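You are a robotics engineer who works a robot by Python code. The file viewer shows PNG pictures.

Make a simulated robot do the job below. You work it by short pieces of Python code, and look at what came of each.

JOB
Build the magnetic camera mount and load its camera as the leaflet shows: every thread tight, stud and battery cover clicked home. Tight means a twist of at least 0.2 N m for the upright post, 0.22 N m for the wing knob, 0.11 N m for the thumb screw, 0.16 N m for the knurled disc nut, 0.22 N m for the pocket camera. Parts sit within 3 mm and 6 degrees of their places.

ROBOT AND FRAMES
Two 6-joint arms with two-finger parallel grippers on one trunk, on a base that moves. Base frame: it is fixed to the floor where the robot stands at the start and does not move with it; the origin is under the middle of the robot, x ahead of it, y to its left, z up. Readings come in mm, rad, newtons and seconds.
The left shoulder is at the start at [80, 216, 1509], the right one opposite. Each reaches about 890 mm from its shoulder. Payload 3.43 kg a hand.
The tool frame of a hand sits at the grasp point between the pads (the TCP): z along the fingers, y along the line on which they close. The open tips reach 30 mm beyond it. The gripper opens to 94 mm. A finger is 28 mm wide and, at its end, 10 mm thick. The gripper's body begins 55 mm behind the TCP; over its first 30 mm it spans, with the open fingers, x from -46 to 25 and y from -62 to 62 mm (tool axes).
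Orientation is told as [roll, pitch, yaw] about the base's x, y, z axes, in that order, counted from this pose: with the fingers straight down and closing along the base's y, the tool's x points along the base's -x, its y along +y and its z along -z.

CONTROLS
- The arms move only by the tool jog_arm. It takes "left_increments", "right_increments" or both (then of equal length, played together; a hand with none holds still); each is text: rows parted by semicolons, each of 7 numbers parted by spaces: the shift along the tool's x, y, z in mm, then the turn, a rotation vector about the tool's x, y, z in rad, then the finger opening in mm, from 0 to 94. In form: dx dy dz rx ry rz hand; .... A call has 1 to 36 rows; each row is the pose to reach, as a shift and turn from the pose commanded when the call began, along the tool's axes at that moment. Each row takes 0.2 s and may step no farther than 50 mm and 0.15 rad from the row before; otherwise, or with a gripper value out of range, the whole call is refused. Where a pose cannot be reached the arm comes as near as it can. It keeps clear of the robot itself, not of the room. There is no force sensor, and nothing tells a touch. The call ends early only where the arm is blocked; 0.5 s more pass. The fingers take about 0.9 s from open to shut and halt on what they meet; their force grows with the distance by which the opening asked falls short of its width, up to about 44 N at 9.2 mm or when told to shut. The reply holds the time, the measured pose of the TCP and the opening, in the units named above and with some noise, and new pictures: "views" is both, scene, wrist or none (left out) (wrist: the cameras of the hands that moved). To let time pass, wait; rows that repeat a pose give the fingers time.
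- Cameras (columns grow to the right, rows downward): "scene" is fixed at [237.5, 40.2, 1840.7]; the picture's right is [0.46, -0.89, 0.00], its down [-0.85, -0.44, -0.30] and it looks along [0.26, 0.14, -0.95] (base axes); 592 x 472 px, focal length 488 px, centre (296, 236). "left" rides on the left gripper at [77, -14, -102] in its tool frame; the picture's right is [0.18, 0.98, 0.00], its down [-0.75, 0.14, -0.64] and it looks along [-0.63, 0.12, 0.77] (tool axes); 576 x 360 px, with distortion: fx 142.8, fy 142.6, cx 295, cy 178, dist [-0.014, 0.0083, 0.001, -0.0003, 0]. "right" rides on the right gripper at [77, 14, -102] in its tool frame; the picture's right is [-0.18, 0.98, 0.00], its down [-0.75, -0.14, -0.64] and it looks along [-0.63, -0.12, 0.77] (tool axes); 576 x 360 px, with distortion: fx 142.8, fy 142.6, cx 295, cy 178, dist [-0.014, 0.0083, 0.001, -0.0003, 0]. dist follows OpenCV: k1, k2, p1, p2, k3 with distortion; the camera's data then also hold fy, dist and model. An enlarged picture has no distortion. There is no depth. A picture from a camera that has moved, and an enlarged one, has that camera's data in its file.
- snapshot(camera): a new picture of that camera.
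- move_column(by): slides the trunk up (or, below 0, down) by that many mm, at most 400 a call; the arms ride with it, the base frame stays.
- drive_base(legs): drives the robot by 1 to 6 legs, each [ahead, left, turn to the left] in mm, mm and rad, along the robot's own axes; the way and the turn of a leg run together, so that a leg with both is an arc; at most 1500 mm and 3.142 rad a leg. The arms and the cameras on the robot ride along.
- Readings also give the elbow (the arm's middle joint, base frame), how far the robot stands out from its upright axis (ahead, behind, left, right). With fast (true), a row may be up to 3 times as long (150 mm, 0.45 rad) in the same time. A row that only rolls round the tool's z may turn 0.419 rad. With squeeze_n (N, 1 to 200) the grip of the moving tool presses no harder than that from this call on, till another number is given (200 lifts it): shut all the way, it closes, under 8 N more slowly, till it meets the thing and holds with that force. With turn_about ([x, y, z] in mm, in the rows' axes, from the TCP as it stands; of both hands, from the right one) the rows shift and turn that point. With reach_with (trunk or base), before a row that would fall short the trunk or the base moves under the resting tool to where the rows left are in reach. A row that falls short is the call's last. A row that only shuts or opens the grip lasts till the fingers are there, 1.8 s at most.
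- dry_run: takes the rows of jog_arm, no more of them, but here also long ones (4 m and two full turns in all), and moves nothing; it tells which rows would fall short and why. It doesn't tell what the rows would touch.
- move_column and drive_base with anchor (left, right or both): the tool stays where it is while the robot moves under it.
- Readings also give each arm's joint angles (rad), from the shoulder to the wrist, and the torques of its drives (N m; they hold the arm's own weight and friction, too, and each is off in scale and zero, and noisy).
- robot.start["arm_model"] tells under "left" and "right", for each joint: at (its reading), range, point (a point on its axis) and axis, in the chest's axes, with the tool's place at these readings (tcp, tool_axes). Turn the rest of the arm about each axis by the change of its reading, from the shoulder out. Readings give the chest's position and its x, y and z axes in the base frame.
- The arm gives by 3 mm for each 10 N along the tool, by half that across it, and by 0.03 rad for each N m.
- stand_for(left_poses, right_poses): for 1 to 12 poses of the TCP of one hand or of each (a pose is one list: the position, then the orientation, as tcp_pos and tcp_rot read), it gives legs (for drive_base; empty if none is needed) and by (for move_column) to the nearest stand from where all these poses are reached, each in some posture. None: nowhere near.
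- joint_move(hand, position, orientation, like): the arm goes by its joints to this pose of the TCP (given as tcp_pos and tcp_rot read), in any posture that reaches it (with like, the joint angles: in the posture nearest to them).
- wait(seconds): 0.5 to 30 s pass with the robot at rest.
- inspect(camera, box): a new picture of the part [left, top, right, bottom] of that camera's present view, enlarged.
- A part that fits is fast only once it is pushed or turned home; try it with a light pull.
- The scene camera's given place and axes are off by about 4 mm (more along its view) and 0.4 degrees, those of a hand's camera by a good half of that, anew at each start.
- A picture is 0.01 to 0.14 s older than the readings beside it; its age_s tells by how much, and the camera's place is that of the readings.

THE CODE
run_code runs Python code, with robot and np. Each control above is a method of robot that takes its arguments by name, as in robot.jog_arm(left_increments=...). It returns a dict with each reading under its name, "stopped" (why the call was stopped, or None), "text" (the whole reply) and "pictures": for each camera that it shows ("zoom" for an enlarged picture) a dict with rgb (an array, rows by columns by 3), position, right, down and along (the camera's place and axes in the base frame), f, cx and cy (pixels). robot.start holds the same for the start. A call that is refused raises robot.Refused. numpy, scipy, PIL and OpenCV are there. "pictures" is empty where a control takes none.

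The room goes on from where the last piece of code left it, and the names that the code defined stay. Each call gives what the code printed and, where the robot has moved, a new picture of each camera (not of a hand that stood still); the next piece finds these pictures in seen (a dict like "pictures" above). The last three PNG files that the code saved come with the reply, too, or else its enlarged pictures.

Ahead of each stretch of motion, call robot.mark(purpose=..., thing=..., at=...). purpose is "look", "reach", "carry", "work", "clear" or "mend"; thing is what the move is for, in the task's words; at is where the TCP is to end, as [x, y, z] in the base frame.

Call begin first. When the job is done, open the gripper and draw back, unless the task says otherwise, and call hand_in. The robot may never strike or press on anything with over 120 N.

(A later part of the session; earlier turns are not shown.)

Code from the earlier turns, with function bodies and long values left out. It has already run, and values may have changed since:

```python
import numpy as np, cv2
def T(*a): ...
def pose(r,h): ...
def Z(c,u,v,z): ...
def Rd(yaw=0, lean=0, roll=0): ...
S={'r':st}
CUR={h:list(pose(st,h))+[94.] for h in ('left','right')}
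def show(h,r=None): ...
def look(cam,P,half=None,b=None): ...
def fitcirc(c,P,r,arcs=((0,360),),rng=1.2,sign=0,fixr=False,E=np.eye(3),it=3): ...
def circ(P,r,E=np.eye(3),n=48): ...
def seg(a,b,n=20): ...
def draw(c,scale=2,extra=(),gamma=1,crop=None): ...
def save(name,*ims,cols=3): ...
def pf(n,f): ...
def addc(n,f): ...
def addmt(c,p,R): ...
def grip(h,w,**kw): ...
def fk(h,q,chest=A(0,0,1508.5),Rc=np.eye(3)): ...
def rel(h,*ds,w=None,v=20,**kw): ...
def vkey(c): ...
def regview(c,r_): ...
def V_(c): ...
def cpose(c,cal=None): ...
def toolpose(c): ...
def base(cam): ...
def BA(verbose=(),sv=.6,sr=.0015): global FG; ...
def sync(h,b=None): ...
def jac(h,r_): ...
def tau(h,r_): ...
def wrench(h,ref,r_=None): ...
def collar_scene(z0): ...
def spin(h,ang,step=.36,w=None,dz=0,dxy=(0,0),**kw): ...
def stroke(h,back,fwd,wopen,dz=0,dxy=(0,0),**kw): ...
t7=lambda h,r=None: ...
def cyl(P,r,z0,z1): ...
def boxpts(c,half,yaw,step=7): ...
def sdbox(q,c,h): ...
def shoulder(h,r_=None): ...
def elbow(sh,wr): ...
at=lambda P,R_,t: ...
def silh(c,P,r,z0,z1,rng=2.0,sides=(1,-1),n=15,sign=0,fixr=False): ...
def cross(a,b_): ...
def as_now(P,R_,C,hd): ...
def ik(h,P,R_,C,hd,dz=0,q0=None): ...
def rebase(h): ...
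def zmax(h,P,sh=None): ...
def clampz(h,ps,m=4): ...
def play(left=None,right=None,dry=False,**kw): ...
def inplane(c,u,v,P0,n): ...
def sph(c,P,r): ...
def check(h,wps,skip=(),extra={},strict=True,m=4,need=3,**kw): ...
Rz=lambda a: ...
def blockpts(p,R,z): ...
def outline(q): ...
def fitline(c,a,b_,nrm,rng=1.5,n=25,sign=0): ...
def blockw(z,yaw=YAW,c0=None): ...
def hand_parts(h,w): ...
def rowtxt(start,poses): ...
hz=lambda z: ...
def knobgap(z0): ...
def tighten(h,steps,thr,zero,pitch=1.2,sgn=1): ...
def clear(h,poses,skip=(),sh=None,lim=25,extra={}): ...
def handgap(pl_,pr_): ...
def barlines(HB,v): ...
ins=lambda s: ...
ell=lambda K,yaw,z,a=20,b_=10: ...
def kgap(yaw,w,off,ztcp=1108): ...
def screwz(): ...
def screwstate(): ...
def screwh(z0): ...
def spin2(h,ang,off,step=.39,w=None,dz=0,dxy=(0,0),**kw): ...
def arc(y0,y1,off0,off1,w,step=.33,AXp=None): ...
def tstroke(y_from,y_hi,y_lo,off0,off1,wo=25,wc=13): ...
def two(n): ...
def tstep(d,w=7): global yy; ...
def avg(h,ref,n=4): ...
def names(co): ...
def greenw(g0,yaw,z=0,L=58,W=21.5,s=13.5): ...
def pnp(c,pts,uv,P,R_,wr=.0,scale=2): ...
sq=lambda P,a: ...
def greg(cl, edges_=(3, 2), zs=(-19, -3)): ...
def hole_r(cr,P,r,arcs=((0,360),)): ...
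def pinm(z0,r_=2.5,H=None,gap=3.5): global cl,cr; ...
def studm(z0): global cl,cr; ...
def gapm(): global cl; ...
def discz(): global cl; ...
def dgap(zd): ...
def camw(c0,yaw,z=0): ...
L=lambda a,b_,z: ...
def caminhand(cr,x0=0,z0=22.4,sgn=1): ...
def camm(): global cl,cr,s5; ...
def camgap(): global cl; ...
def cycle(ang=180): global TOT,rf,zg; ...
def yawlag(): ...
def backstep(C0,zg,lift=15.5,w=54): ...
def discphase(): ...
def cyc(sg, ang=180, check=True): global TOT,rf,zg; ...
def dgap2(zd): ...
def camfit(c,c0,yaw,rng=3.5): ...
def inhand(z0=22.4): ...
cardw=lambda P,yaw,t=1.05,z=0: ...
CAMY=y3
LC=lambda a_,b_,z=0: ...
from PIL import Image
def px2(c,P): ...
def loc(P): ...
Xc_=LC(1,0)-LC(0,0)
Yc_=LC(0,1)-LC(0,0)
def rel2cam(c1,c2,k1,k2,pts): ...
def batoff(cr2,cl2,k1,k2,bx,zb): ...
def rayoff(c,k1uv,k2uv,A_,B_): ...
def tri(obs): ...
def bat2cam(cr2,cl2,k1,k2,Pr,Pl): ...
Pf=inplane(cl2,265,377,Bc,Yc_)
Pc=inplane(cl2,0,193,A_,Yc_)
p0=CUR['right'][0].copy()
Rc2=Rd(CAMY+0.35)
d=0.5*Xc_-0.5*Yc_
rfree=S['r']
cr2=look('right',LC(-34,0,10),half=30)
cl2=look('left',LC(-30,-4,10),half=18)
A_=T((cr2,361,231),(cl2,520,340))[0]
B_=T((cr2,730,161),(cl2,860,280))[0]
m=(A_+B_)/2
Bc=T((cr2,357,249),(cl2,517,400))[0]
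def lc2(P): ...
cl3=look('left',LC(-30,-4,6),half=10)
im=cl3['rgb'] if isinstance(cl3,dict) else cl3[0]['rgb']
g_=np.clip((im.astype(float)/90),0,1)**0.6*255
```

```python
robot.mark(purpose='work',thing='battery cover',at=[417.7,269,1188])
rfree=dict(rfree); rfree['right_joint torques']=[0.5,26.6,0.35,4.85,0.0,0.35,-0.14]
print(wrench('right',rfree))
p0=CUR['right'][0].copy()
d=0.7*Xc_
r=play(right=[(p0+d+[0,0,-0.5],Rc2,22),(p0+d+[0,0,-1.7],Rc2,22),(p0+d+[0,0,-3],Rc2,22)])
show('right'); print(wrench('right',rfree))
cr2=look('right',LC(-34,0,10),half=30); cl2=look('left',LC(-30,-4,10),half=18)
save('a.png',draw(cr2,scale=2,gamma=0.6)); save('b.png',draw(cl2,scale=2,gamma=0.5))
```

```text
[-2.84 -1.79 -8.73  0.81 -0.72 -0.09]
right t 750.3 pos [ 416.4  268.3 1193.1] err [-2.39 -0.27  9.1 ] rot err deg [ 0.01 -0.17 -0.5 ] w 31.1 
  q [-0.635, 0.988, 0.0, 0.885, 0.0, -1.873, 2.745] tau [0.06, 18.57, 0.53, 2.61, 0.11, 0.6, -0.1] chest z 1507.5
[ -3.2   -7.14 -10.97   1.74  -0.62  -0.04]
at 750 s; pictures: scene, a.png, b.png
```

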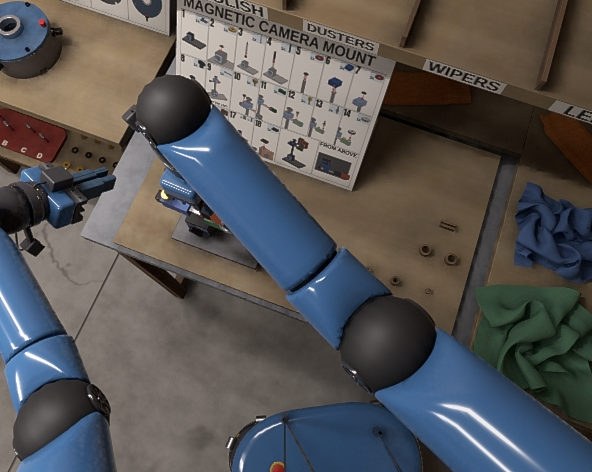

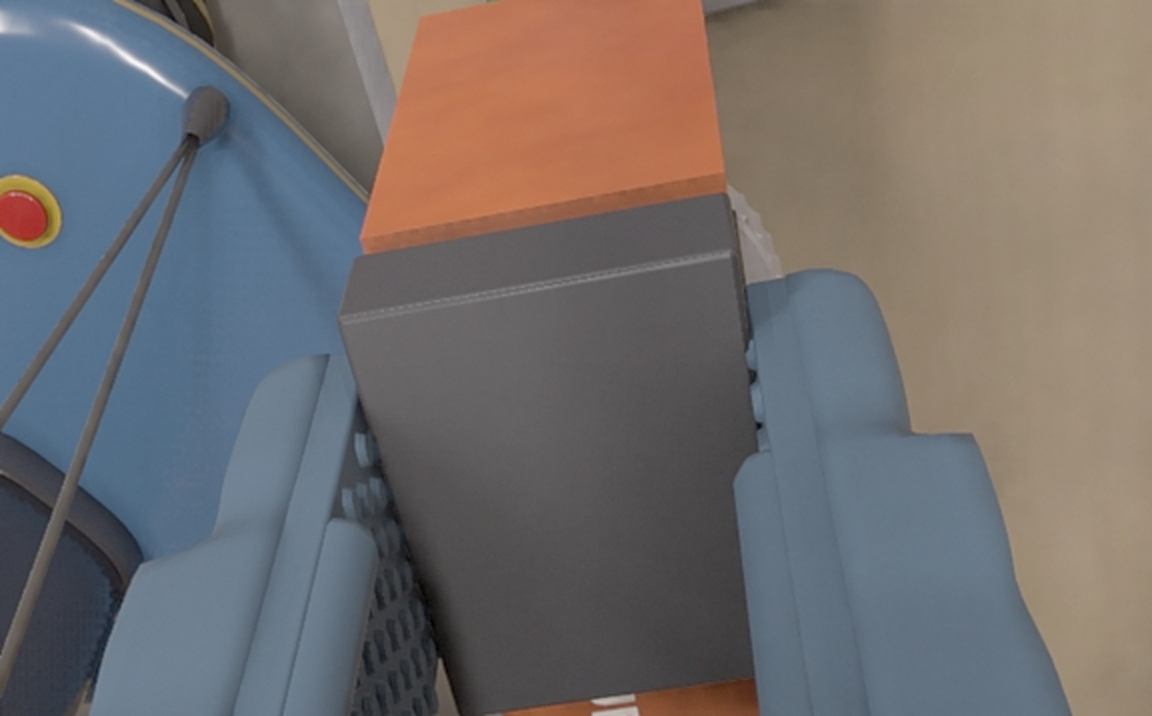

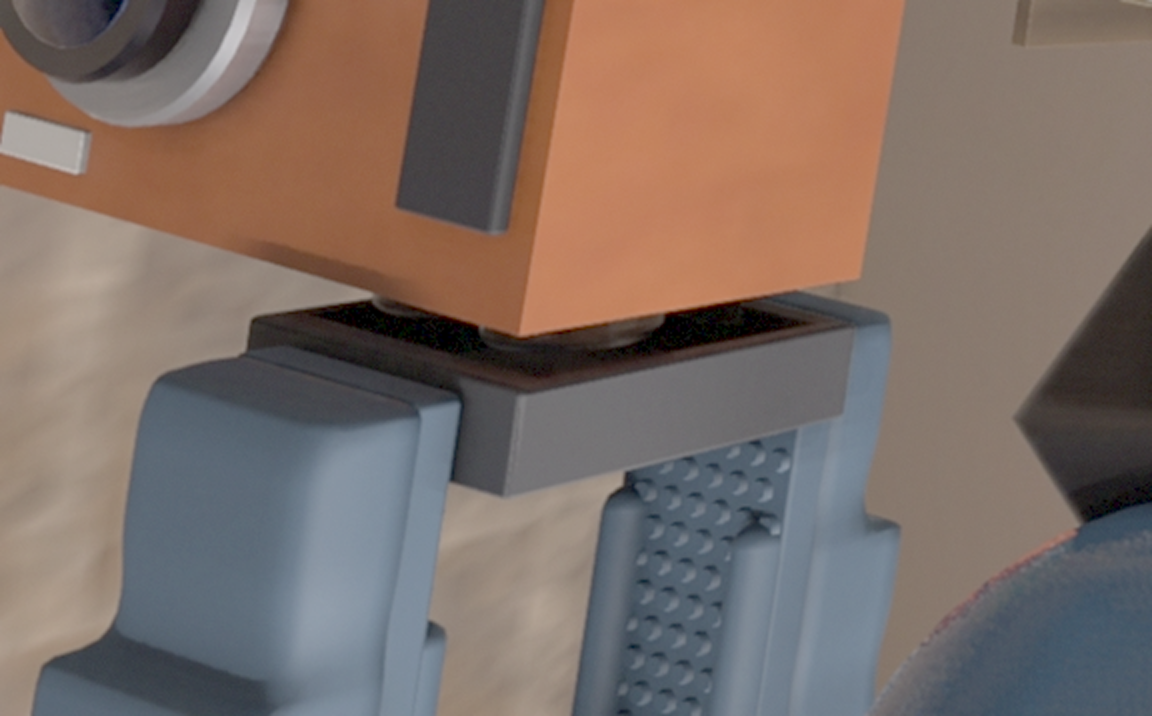

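```python
for i in range(2):
    z0=pose(S['r'],'right')[0][2]
    r=rel('right',[0,0,-3],v=1.5)
    show('right'); w_=wrench('right',rfree); print(w_)
    if z0-pose(S['r'],'right')[0][2]>2.6 or w_[2]<-22: break
cr2=look('right',LC(-34,0,10),half=30); cl2=look('left',LC(-30,-4,10),half=18)
save('a.png',draw(cr2,scale=2,gamma=0.6)); save('b.png',draw(cl2,scale=2,gamma=0.5))
```

```text
!!! far from aim right time: 751.2
left_tcp_pos: [373.4, 488.5, 1070.9]
left_tcp_rot: [0.0, -0.874, -0.268]
left_width: 9.7
left_joint angles: [0.496, 0.677, 0.0, 0.86, 0.871, -1.398, -1.468]
left_joint torques: [-0.4, 18.33, 0.52, 6.82, 0.98, -0.07, -0.03]
left_elbow: [81.1, 251.7, 1249.8]
right_tcp_pos: [416.5, 268.2, 1192.8]
right_tcp_rot: [0.003, 0.0, -1.5]
right_width: 31.1
right_joint angles: [-0.635, 0.988, 0.0, 0.881, -0.002, -1.869, 2.744]
right_joint torques: [0.72, 14.59, 0.34, 1.39, 0.15, 0.85, -0.19]
right_elbow: [319.3, -26.5, 1338.3]
right joints allow a turn about the tool's z of: [0.175, -5.76]
trunk travel left (down, up): [-840.0, 0.0]
robot x, y, heading: [24.5, -203.4, 0.609]
stands out: [714.0, 377.0, 554.0, 381.0]
chest position: [22.9, -204.2, 1507.5]
chest axes: [[0.8201, 0.5722, 0.0015], [-0.5722, 0.8201, 0.0003], [-0.001, -0.0011, 1.0]]
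Traceback (most recent call last):
  File "code272", line 3, in <module>
    r=rel('right',[0,0,-3],v=1.5)
  File "code21", line 6, in rel
    return go(h,[(p+np.array(d,float),R,w0 if w is None else w,3) for d in ds],v=v,**kw)
  File "code13", line 59, in go
    return play(**{h:plan(CUR[h],wps,v,w,blend)},dry=dry,**kw)
  File "code47", line 16, in play
    if ps and np.linalg.norm(pose(r,h)[0]-CUR[h][0])>12: print('!!! far from aim',h,r['text']);raise RuntimeError('off path')
                                                                                               ^^^^^^^^^^^^^^^^^^^^^^^^^^^^^^
RuntimeError: off path
at 751 s; pictures: scene
```

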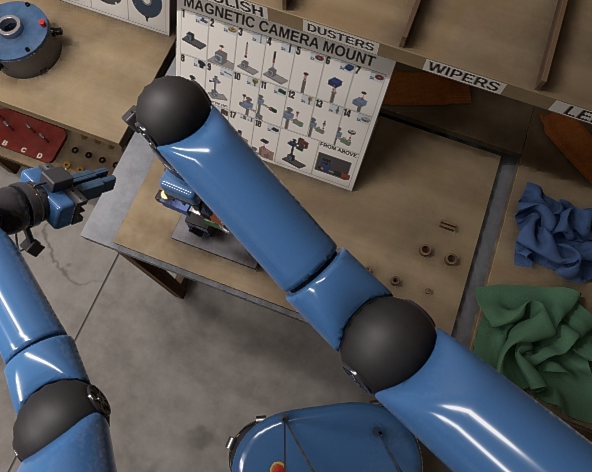

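```python
print(CUR['right'][0], S['r']['time']); show('right'); print(wrench('right',rfree))
cr2=look('right',LC(-34,0,10),half=30); cl2=look('left',LC(-30,-4,10),half=18)
save('a.png',draw(cr2,scale=2,gamma=0.6)); save('b.png',draw(cl2,scale=2,gamma=0.5))
acc=[]
for i in range(8):
    c_=look('left',LC(-30,-4,6),half=10); im=c_['rgb'] if isinstance(c_,dict) else c_[0]['rgb']; acc.append(im.astype(float))
im=np.mean(acc,0)
g_=np.clip((im/60),0,1)**0.55*255
Image.fromarray(g_.astype(np.uint8)).crop((100,100,476,260)).resize((1880,800),Image.BICUBIC).save('c.png')
```

```text
[ 418.79  268.57 1181.  ] 751.2
right t 751.2 pos [ 416.5  268.2 1192.8] err [-2.29 -0.37 11.8 ] rot err deg [ 0.01 -0.17 -0.5 ] w 31.1 
  q [-0.635, 0.988, 0.0, 0.881, -0.002, -1.869, 2.744] tau [0.72, 14.59, 0.34, 1.39, 0.15, 0.85, -0.19] chest z 1507.5
[ -2.98 -10.1  -16.8    2.59  -0.65   0.06]
at 751 s; pictures: a.png, b.png, c.png
```

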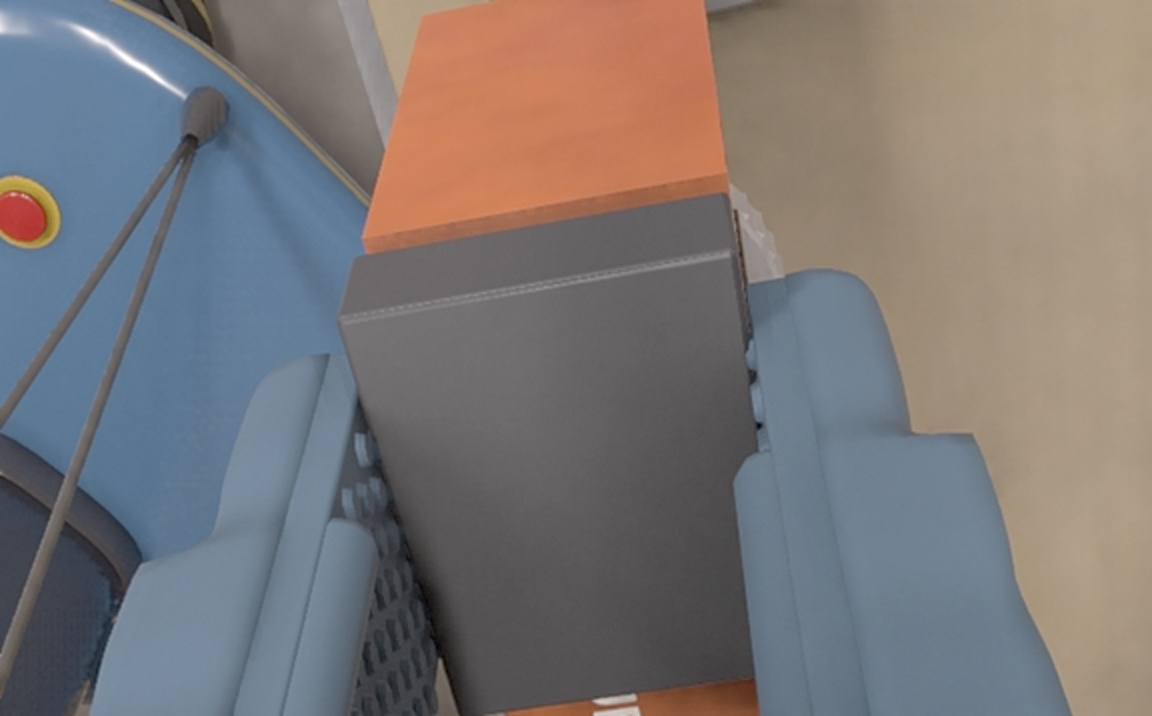

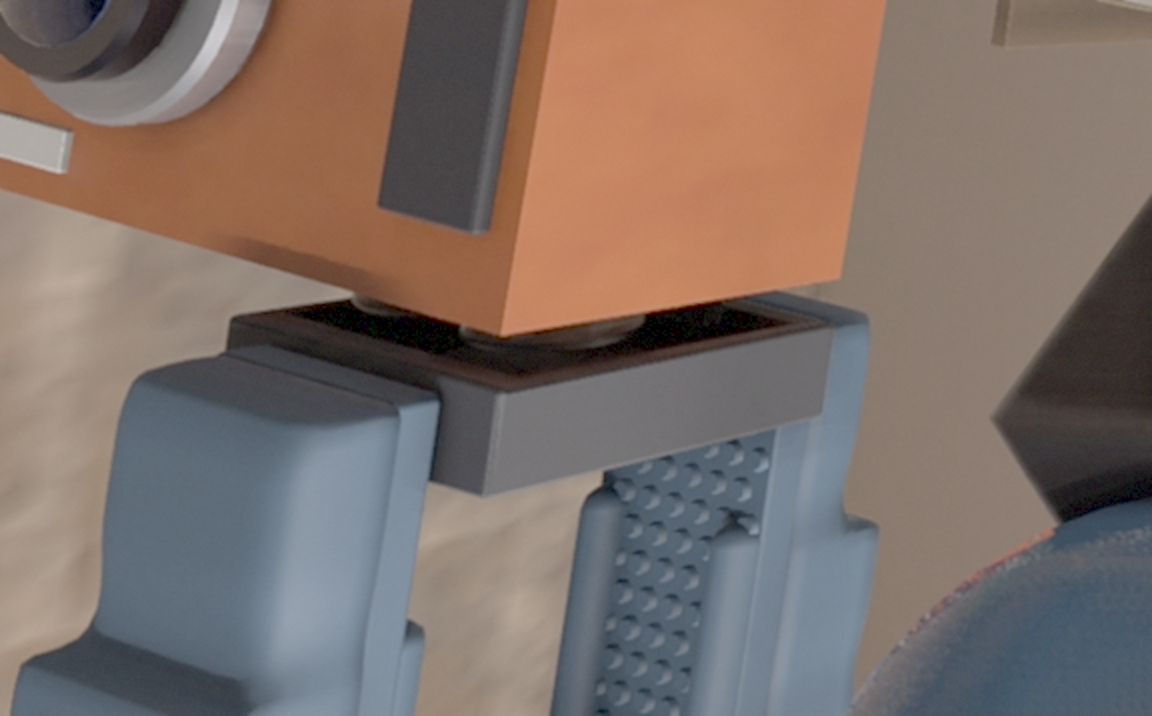

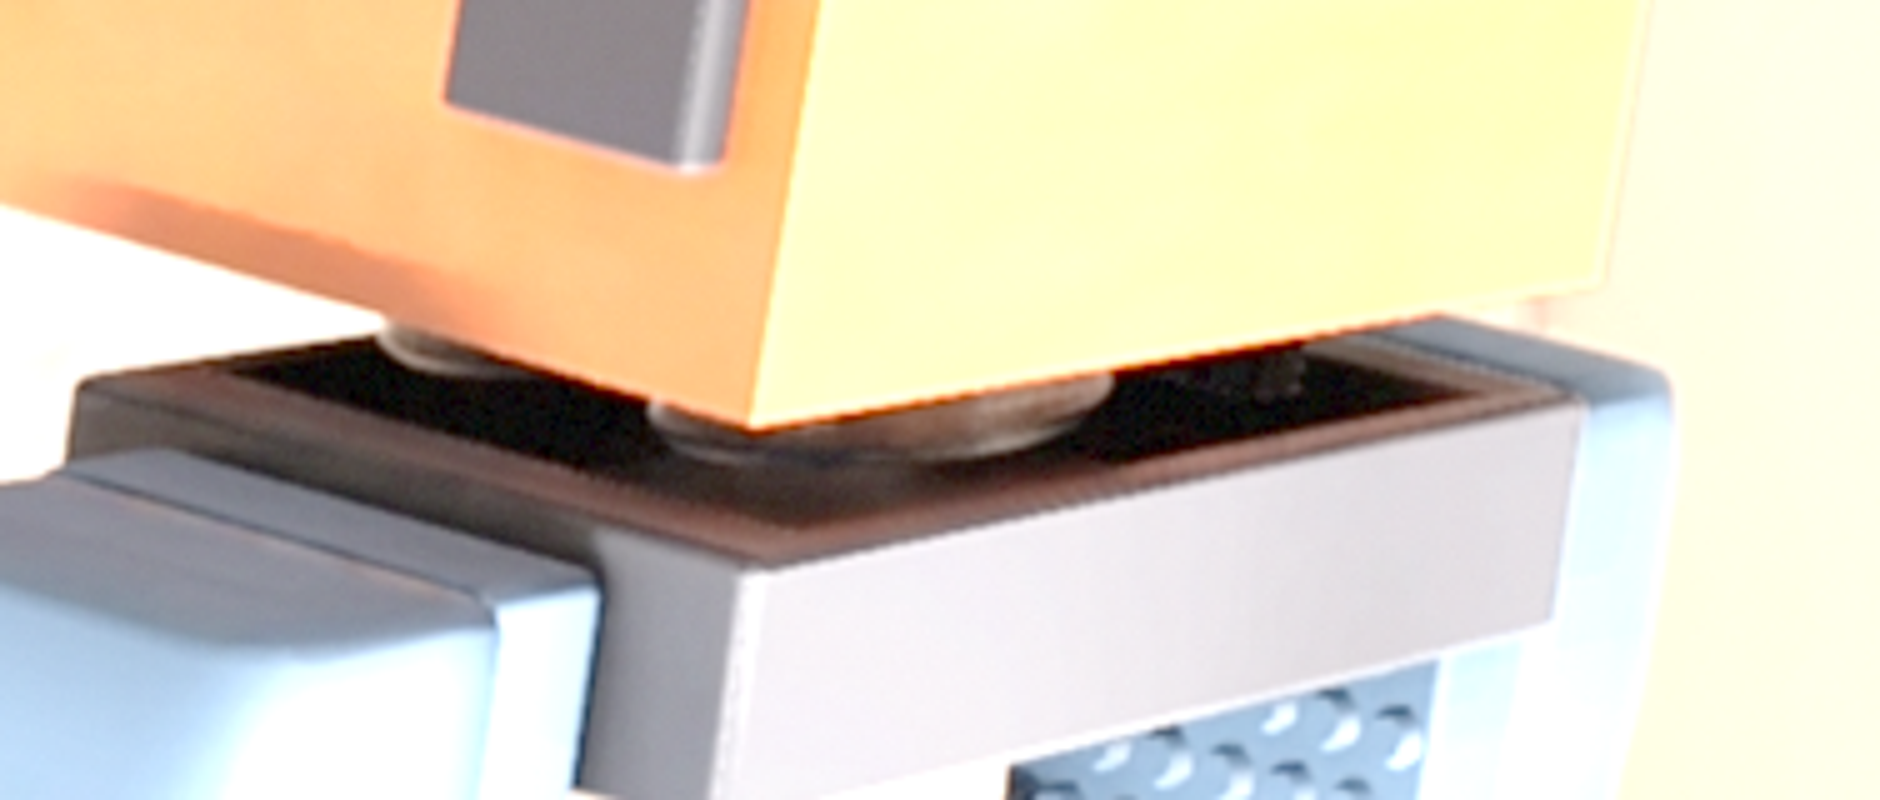

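```python
robot.mark(purpose='mend',thing='battery cover',at=[417.5,268.5,1196])
p0=CUR['right'][0].copy(); Rc3=Rd(CAMY+0.8)
r=play(right=[(p0+[0,0,5],Rc2,22),(p0+[0,0,10],Rc2,22),(p0+[0,0,13.5]+0.3*Xc_,Rc3,22)])
show('right'); print(wrench('right',rfree))
cr2=look('right',LC(-34,0,10),half=30); cl2=look('left',LC(-30,-4,10),half=18)
save('a.png',draw(cr2,scale=2,gamma=0.6)); save('b.png',draw(cl2,scale=2,gamma=0.5))
```

```text
right t 752.2 pos [ 417.3  270.1 1198.4] err [-1.51  1.83  3.9 ] rot err deg [ 0.1   0.12 -0.49] w 31.1 
  q [-0.635, 0.984, 0.0, 0.906, 0.0, -1.89, 2.737] tau [-0.17, 26.91, 0.49, 4.42, -0.1, 0.46, -0.08] chest z 1506.8
[ 0.06  3.67 -0.49 -0.67 -0.1  -0.06]
at 752 s; pictures: scene, right, a.png, b.png
```

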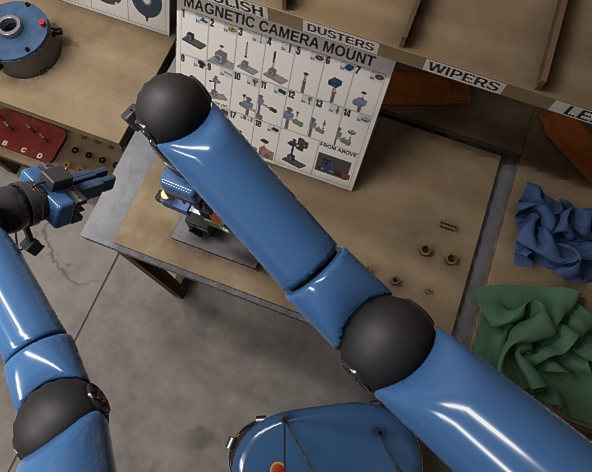

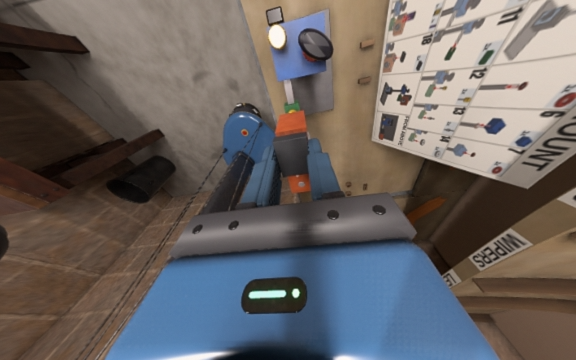

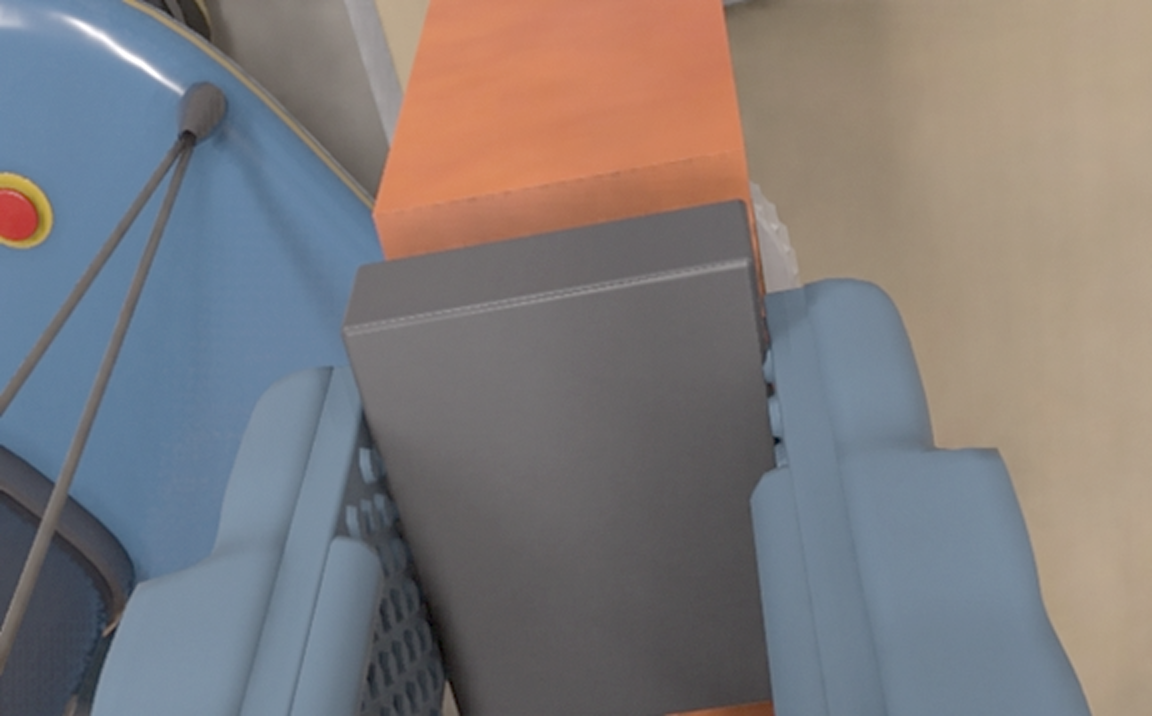

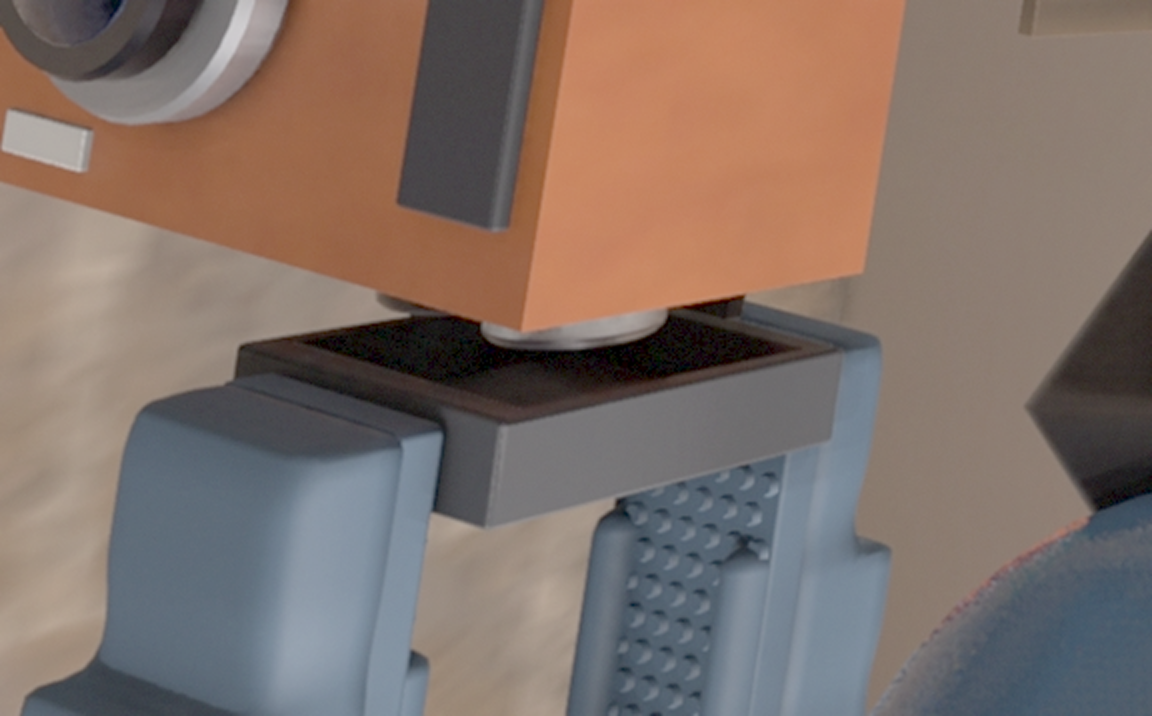

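```python
k1=((372,213),(522,331)); k2=((743,149),(863,272))
o=rel2cam(cr2,cl2,k1,k2,[((358,267),(501,425)),((745,198),(840,348)),((342,332),(487,527)),((753,259),(831,439))])
acc=[]
bx=None
for i in range(12):
    c_=look('left',LC(-30,-4,6),half=10); im=c_['rgb'] if isinstance(c_,dict) else c_[0]['rgb']; acc.append(im.astype(float))
cl3=c_
im=np.mean(acc,0)
g_=np.clip((im/70),0,1)**0.6*255
Image.fromarray(g_.astype(np.uint8)).crop((100,100,476,260)).resize((1880,800),Image.BICUBIC).save('a.png')
```

```text
corners [ 399.84  289.28 1155.67] [ 431.86  291.48 1155.9 ] 1.003
[-44.64 -16.28   9.93] [0.34, 0.34]
[-44.42  15.39   9.53] [0.55, 0.55]
[-44.39 -16.19  20.99] [0.19, 0.19]
[-44.55  15.51  21.02] [0.29, 0.29]
at 752 s; pictures: a.png
```

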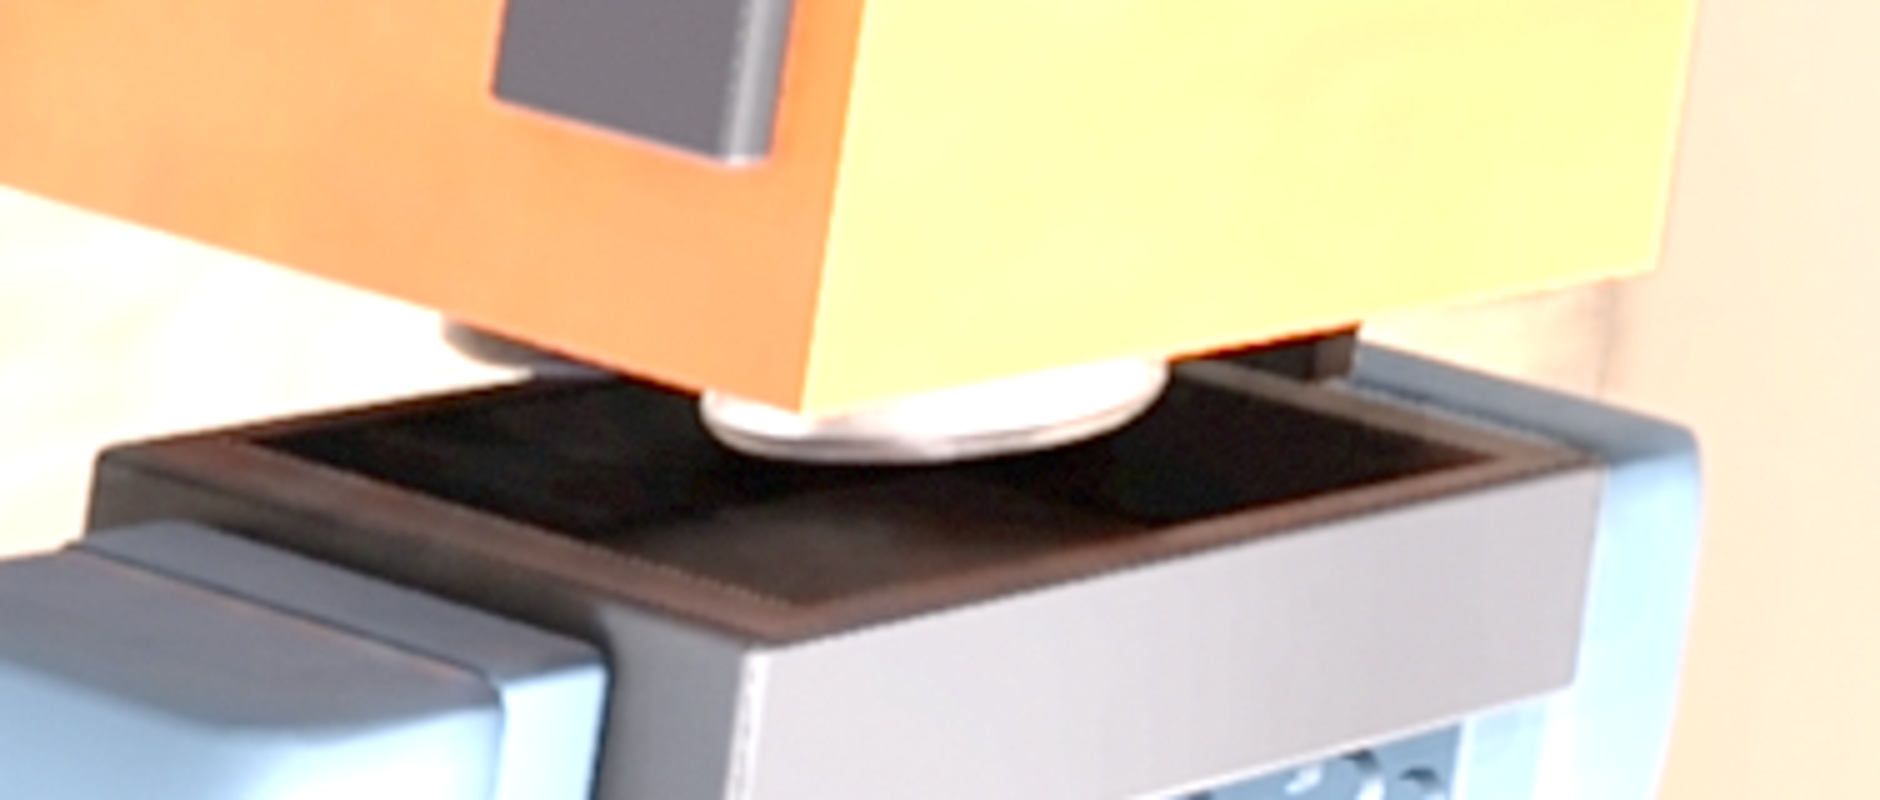

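```python
robot.mark(purpose='work',thing='battery cover',at=[417.7,269,1188])
p0=CUR['right'][0].copy()
d=0.45*Yc_
r=play(right=[(p0+d+[0,0,-z_],Rc3,22) for z_ in (1.5,3,4.2,5.4,6.5)])
show('right'); print(wrench('right',rfree))
cr2=look('right',LC(-34,0,10),half=30); cl2=look('left',LC(-30,-4,10),half=18)
save('a.png',draw(cr2,scale=2,gamma=0.6)); save('b.png',draw(cl2,scale=2,gamma=0.5))
```

```text
right t 753.6 pos [ 418.4  267.8 1191. ] err [-0.86 -0.5   3.  ] rot err deg [ 0.1   0.12 -0.49] w 31.1 
  q [-0.634, 0.979, 0.0, 0.897, 0.0, -1.876, 2.735] tau [0.9, 26.61, 0.27, 4.89, 0.02, 0.39, -0.18] chest z 1506.8
[ 0.64 -0.22 -0.03  0.09  0.13  0.04]
at 754 s; pictures: scene, right, a.png, b.png
```

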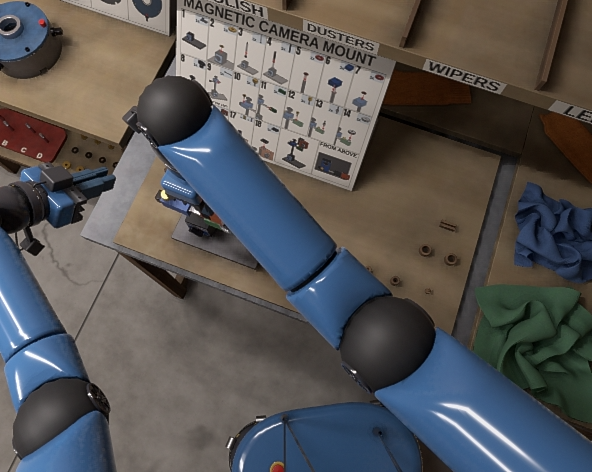

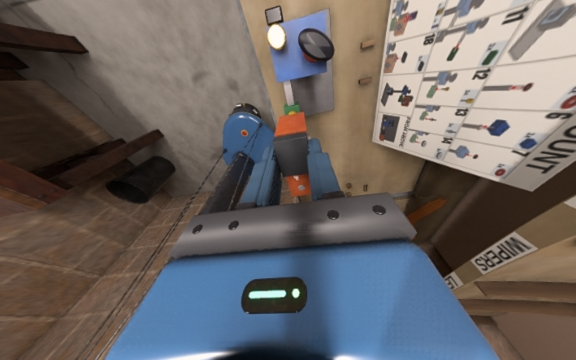

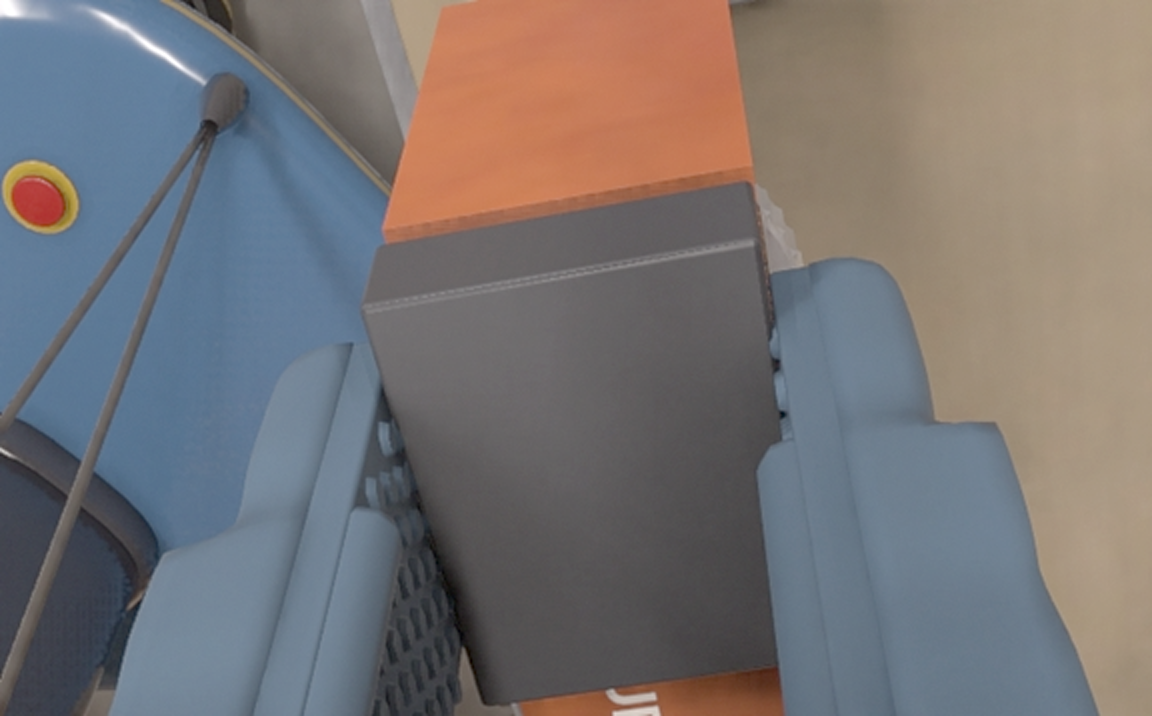

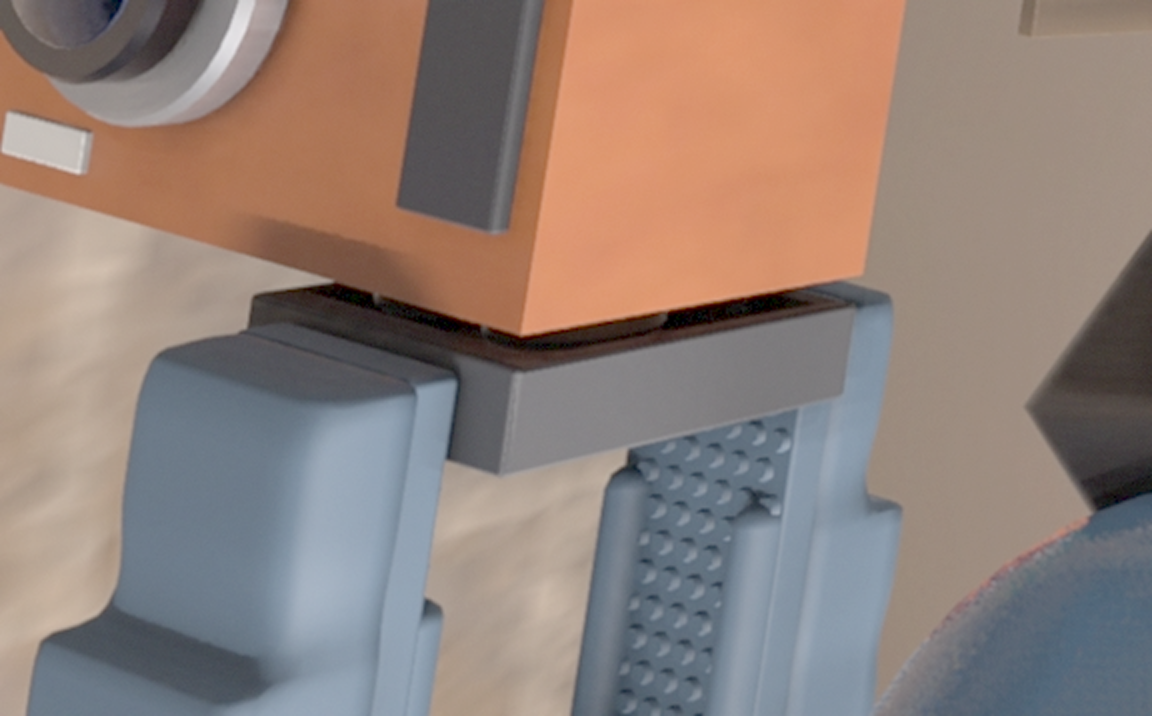

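```python
o=rel2cam(cr2,cl2,((383,232),(522,336)),((752,166),(863,274)),[((378,247),(513,372)),((754,180),(853,304)),((362,310),(499,476)),((762,239),(843,393))])
zs=[]
def tz(): return pose(S['r'],'right')[0][2]
r=rel('right',0.15*Yc_+[0,0,-4],v=1.5); show('right'); print(wrench('right',rfree))
r=rel('right',[0,0,-3],v=1.5); show('right'); print(wrench('right',rfree))
cr2=look('right',LC(-34,0,10),half=30); cl2=look('left',LC(-30,-4,10),half=18)
save('a.png',draw(cr2,scale=2,gamma=0.6)); save('b.png',draw(cl2,scale=2,gamma=0.5))
```

```text
corners [ 401.24  287.67 1156.45] [ 432.98  290.12 1156.3 ] 0.995
[-45.11 -16.06   3.77] [0.52, 0.52]
[-45.14  15.63   3.55] [0.41, 0.41]
[-45.01 -15.98  15.06] [0.42, 0.42]
[-45.22  15.7   14.85] [0.2, 0.2]
right t 754.6 pos [ 417.9  268.8 1187.5] err [-1.51  0.49  3.5 ] rot err deg [ 0.16  0.13 -0.49] w 31.1 
  q [-0.634, 0.981, 0.0, 0.883, 0.002, -1.864, 2.735] tau [1.11, 24.84, 0.23, 4.48, -0.07, 0.51, -0.15] chest z 1506.9
[ 0.31 -2.08 -2.48  0.55 -0.06  0.01]
right t 755.7 pos [ 417.6  268.6 1187.2] err [-1.81  0.29  6.2 ] rot err deg [ 0.16  0.13 -0.49] w 31.1 
  q [-0.634, 0.979, 0.0, 0.883, 0.0, -1.861, 2.735] tau [-0.21, 20.33, 0.22, 3.11, 0.06, 0.82, -0.15] chest z 1507.5
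[-2.62 -4.33 -9.14  1.35 -0.63  0.01]
at 756 s; pictures: scene, right, a.png, b.png
```

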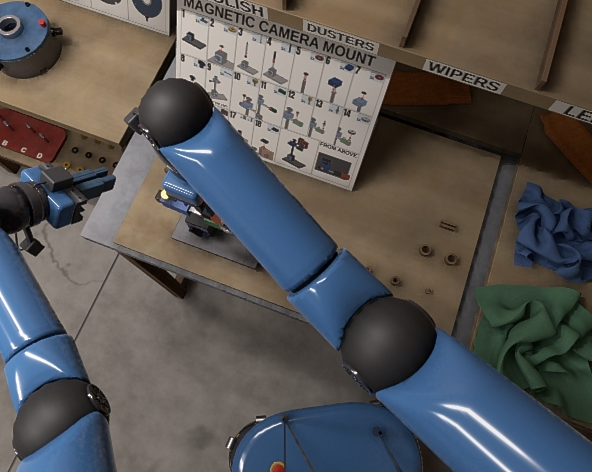

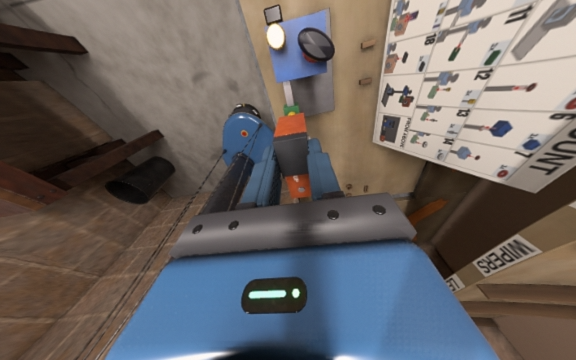

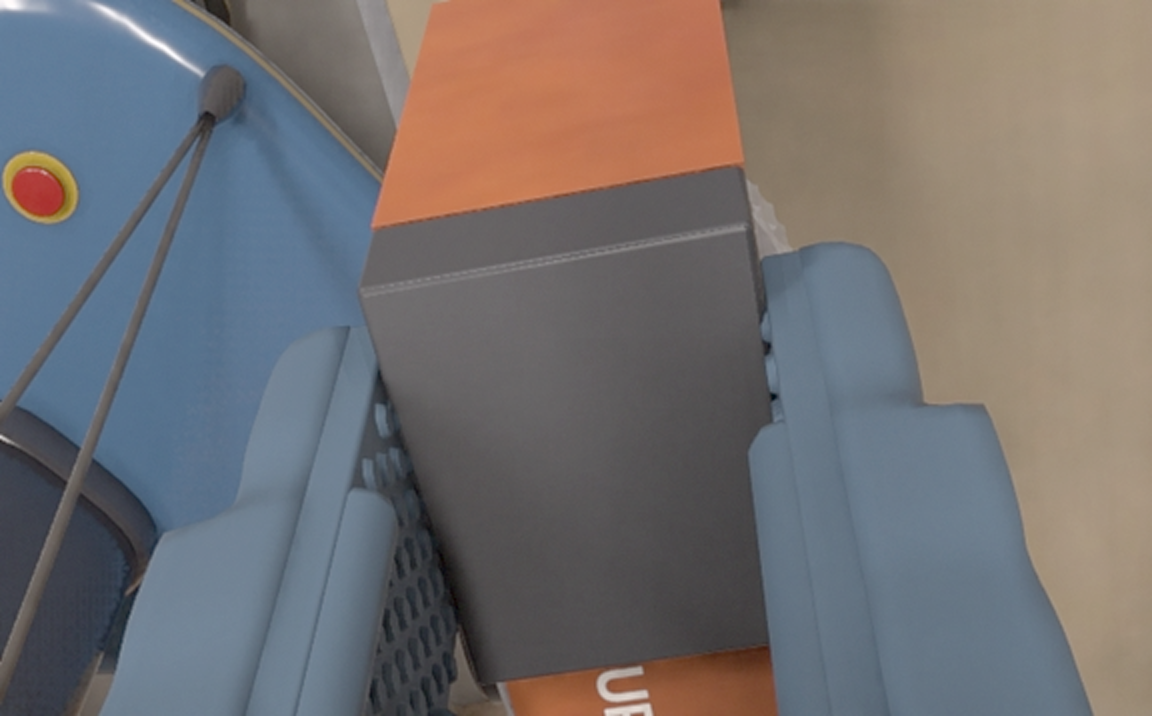

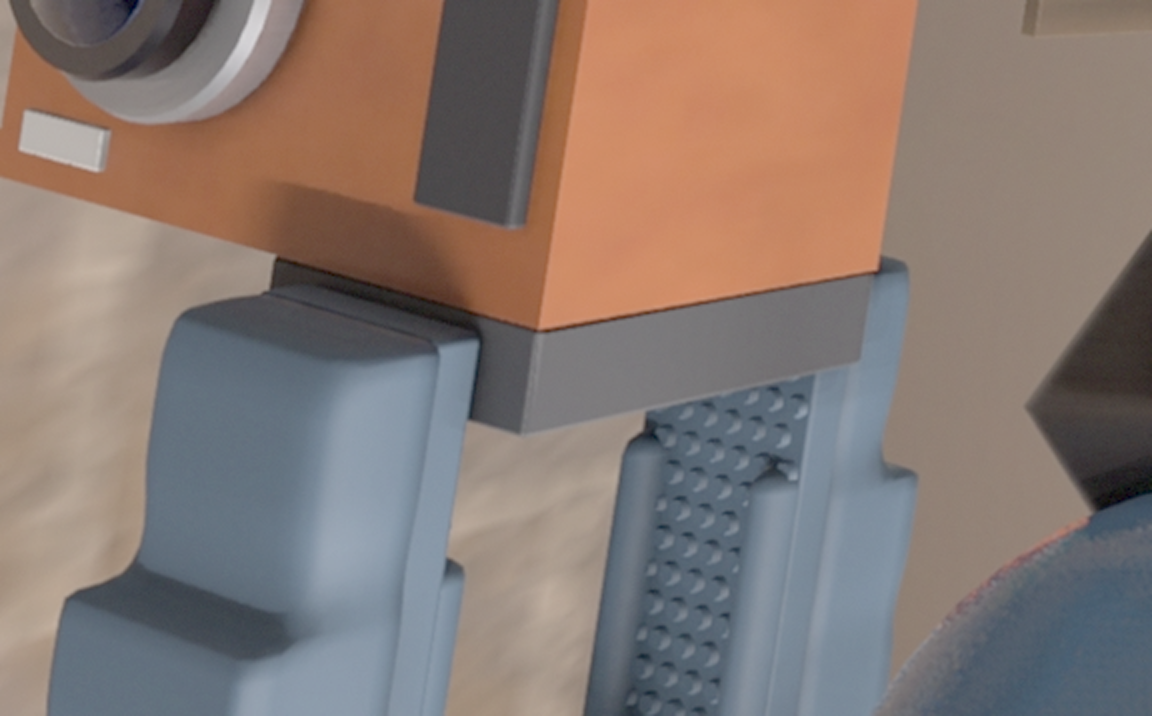

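```python
r=rel('right',[0,0,-4],v=2); show('right'); print(wrench('right',rfree))
p0=CUR['right'][0].copy()
r=play(right=[(p0+[0,0,z_],Rc3,22) for z_ in (3,6,8,9.5,10.7)]); show('right'); print(wrench('right',rfree))
cr2=look('right',LC(-34,0,10),half=30); cl2=look('left',LC(-30,-4,10),half=18)
save('a.png',draw(cr2,scale=2,gamma=0.6)); save('b.png',draw(cl2,scale=2,gamma=0.5))
```

```text
right t 756.6 pos [ 417.   269.  1187.7] err [-2.41  0.69 10.7 ] rot err deg [ 0.3  -0.15 -0.49] w 31.1 
  q [-0.635, 0.979, 0.0, 0.881, -0.002, -1.857, 2.735] tau [-0.23, 17.49, 0.56, 2.03, 0.06, 0.66, -0.13] chest z 1507.8
[ -3.44  -6.59 -12.77   1.67  -0.75  -0.01]
right t 757.9 pos [ 418.7  268.7 1188.4] err [-0.71  0.39  0.7 ] rot err deg [ 0.15  0.24 -0.38] w 31.1 
  q [-0.634, 0.977, 0.0, 0.894, 0.003, -1.871, 2.735] tau [1.58, 30.66, 0.42, 5.85, -0.34, 0.19, -0.19] chest z 1506.6
[ 3.13  3.7   5.43 -1.03  0.34  0.05]
at 758 s; pictures: scene, a.png, b.png
```

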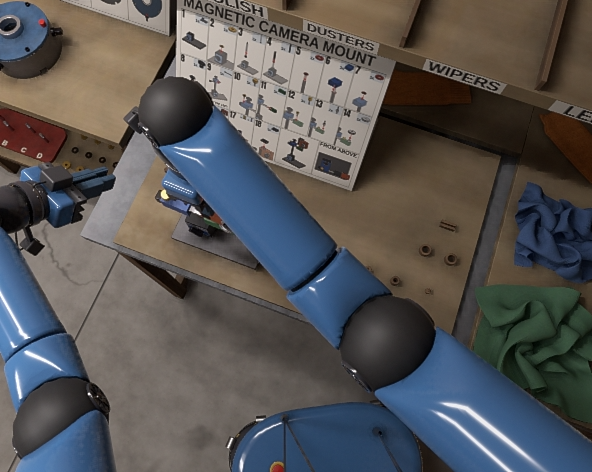

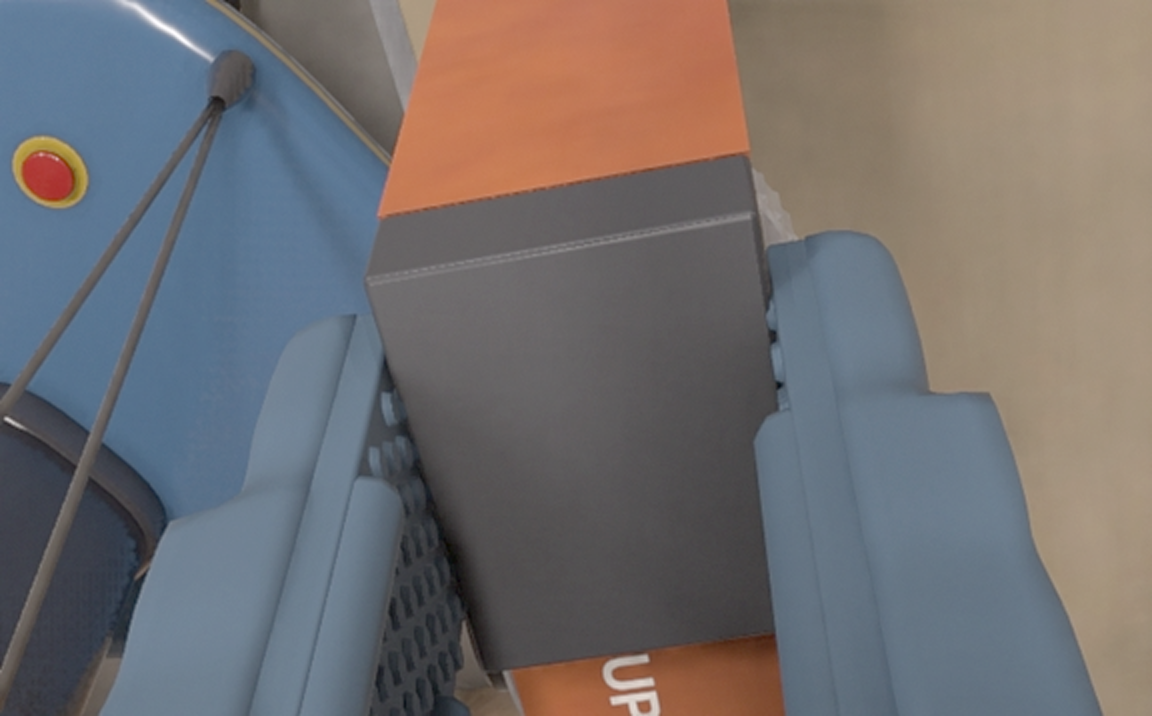

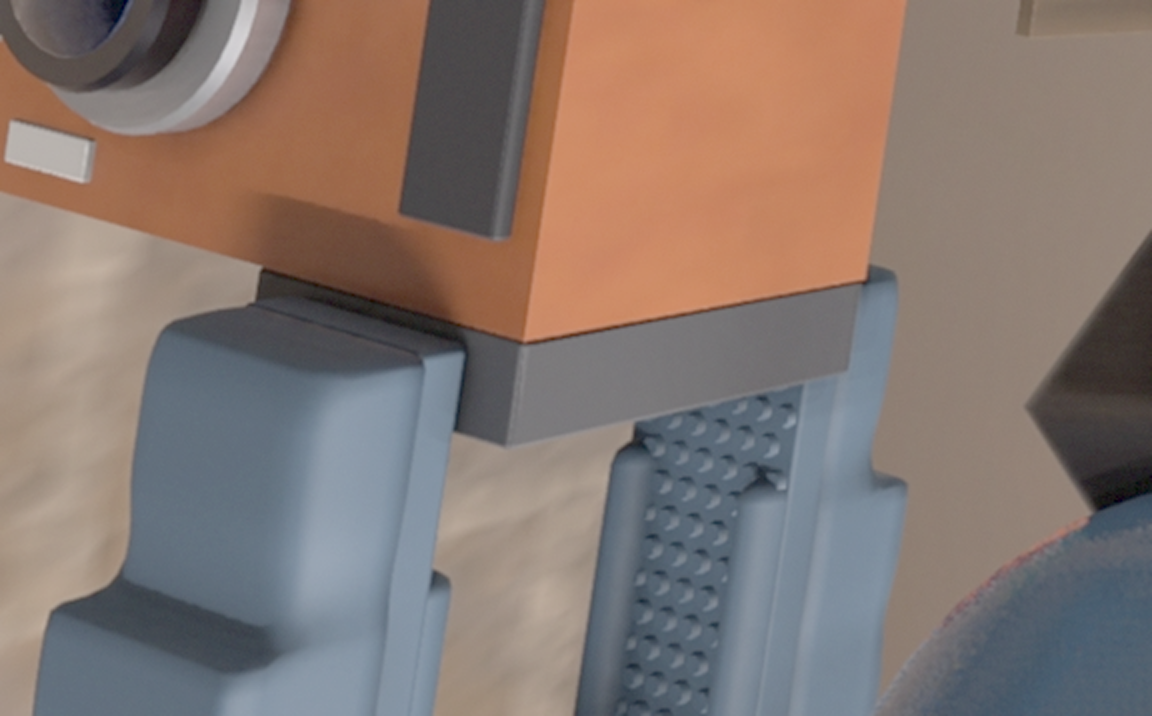

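```python
robot.mark(purpose='clear',thing='battery cover',at=[418,269,1188])
p0=CUR['right'][0].copy()
r=play(right=[(p0+[0,0,-1.5],Rc3,22),(p0+[0,0,-2.6],Rc3,22),(p0+[0,0,-2.6],Rc3,40),(p0+[0,0,-2.6],Rc3,52)]); show('right'); print(wrench('right',rfree))
cr2=look('right',LC(-28,0,10),half=36); cl2=look('left',LC(-20,0,-35),half=60)
save('a.png',draw(cr2,scale=2,gamma=0.6)); save('b.png',draw(cl2,scale=2,gamma=0.6))
```

```text
right t 759.4 pos [ 417.8  268.2 1189. ] err [-1.61 -0.11  3.9 ] rot err deg [ 0.16  0.13 -0.49] w 52.3 
  q [-0.634, 0.977, 0.0, 0.892, 0.002, -1.868, 2.737] tau [0.49, 26.18, 0.11, 4.55, -0.03, 0.3, -0.12] chest z 1507.6
[ 0.04  0.25 -0.66 -0.11  0.   -0.02]
at 759 s; pictures: scene, right, a.png, b.png
```

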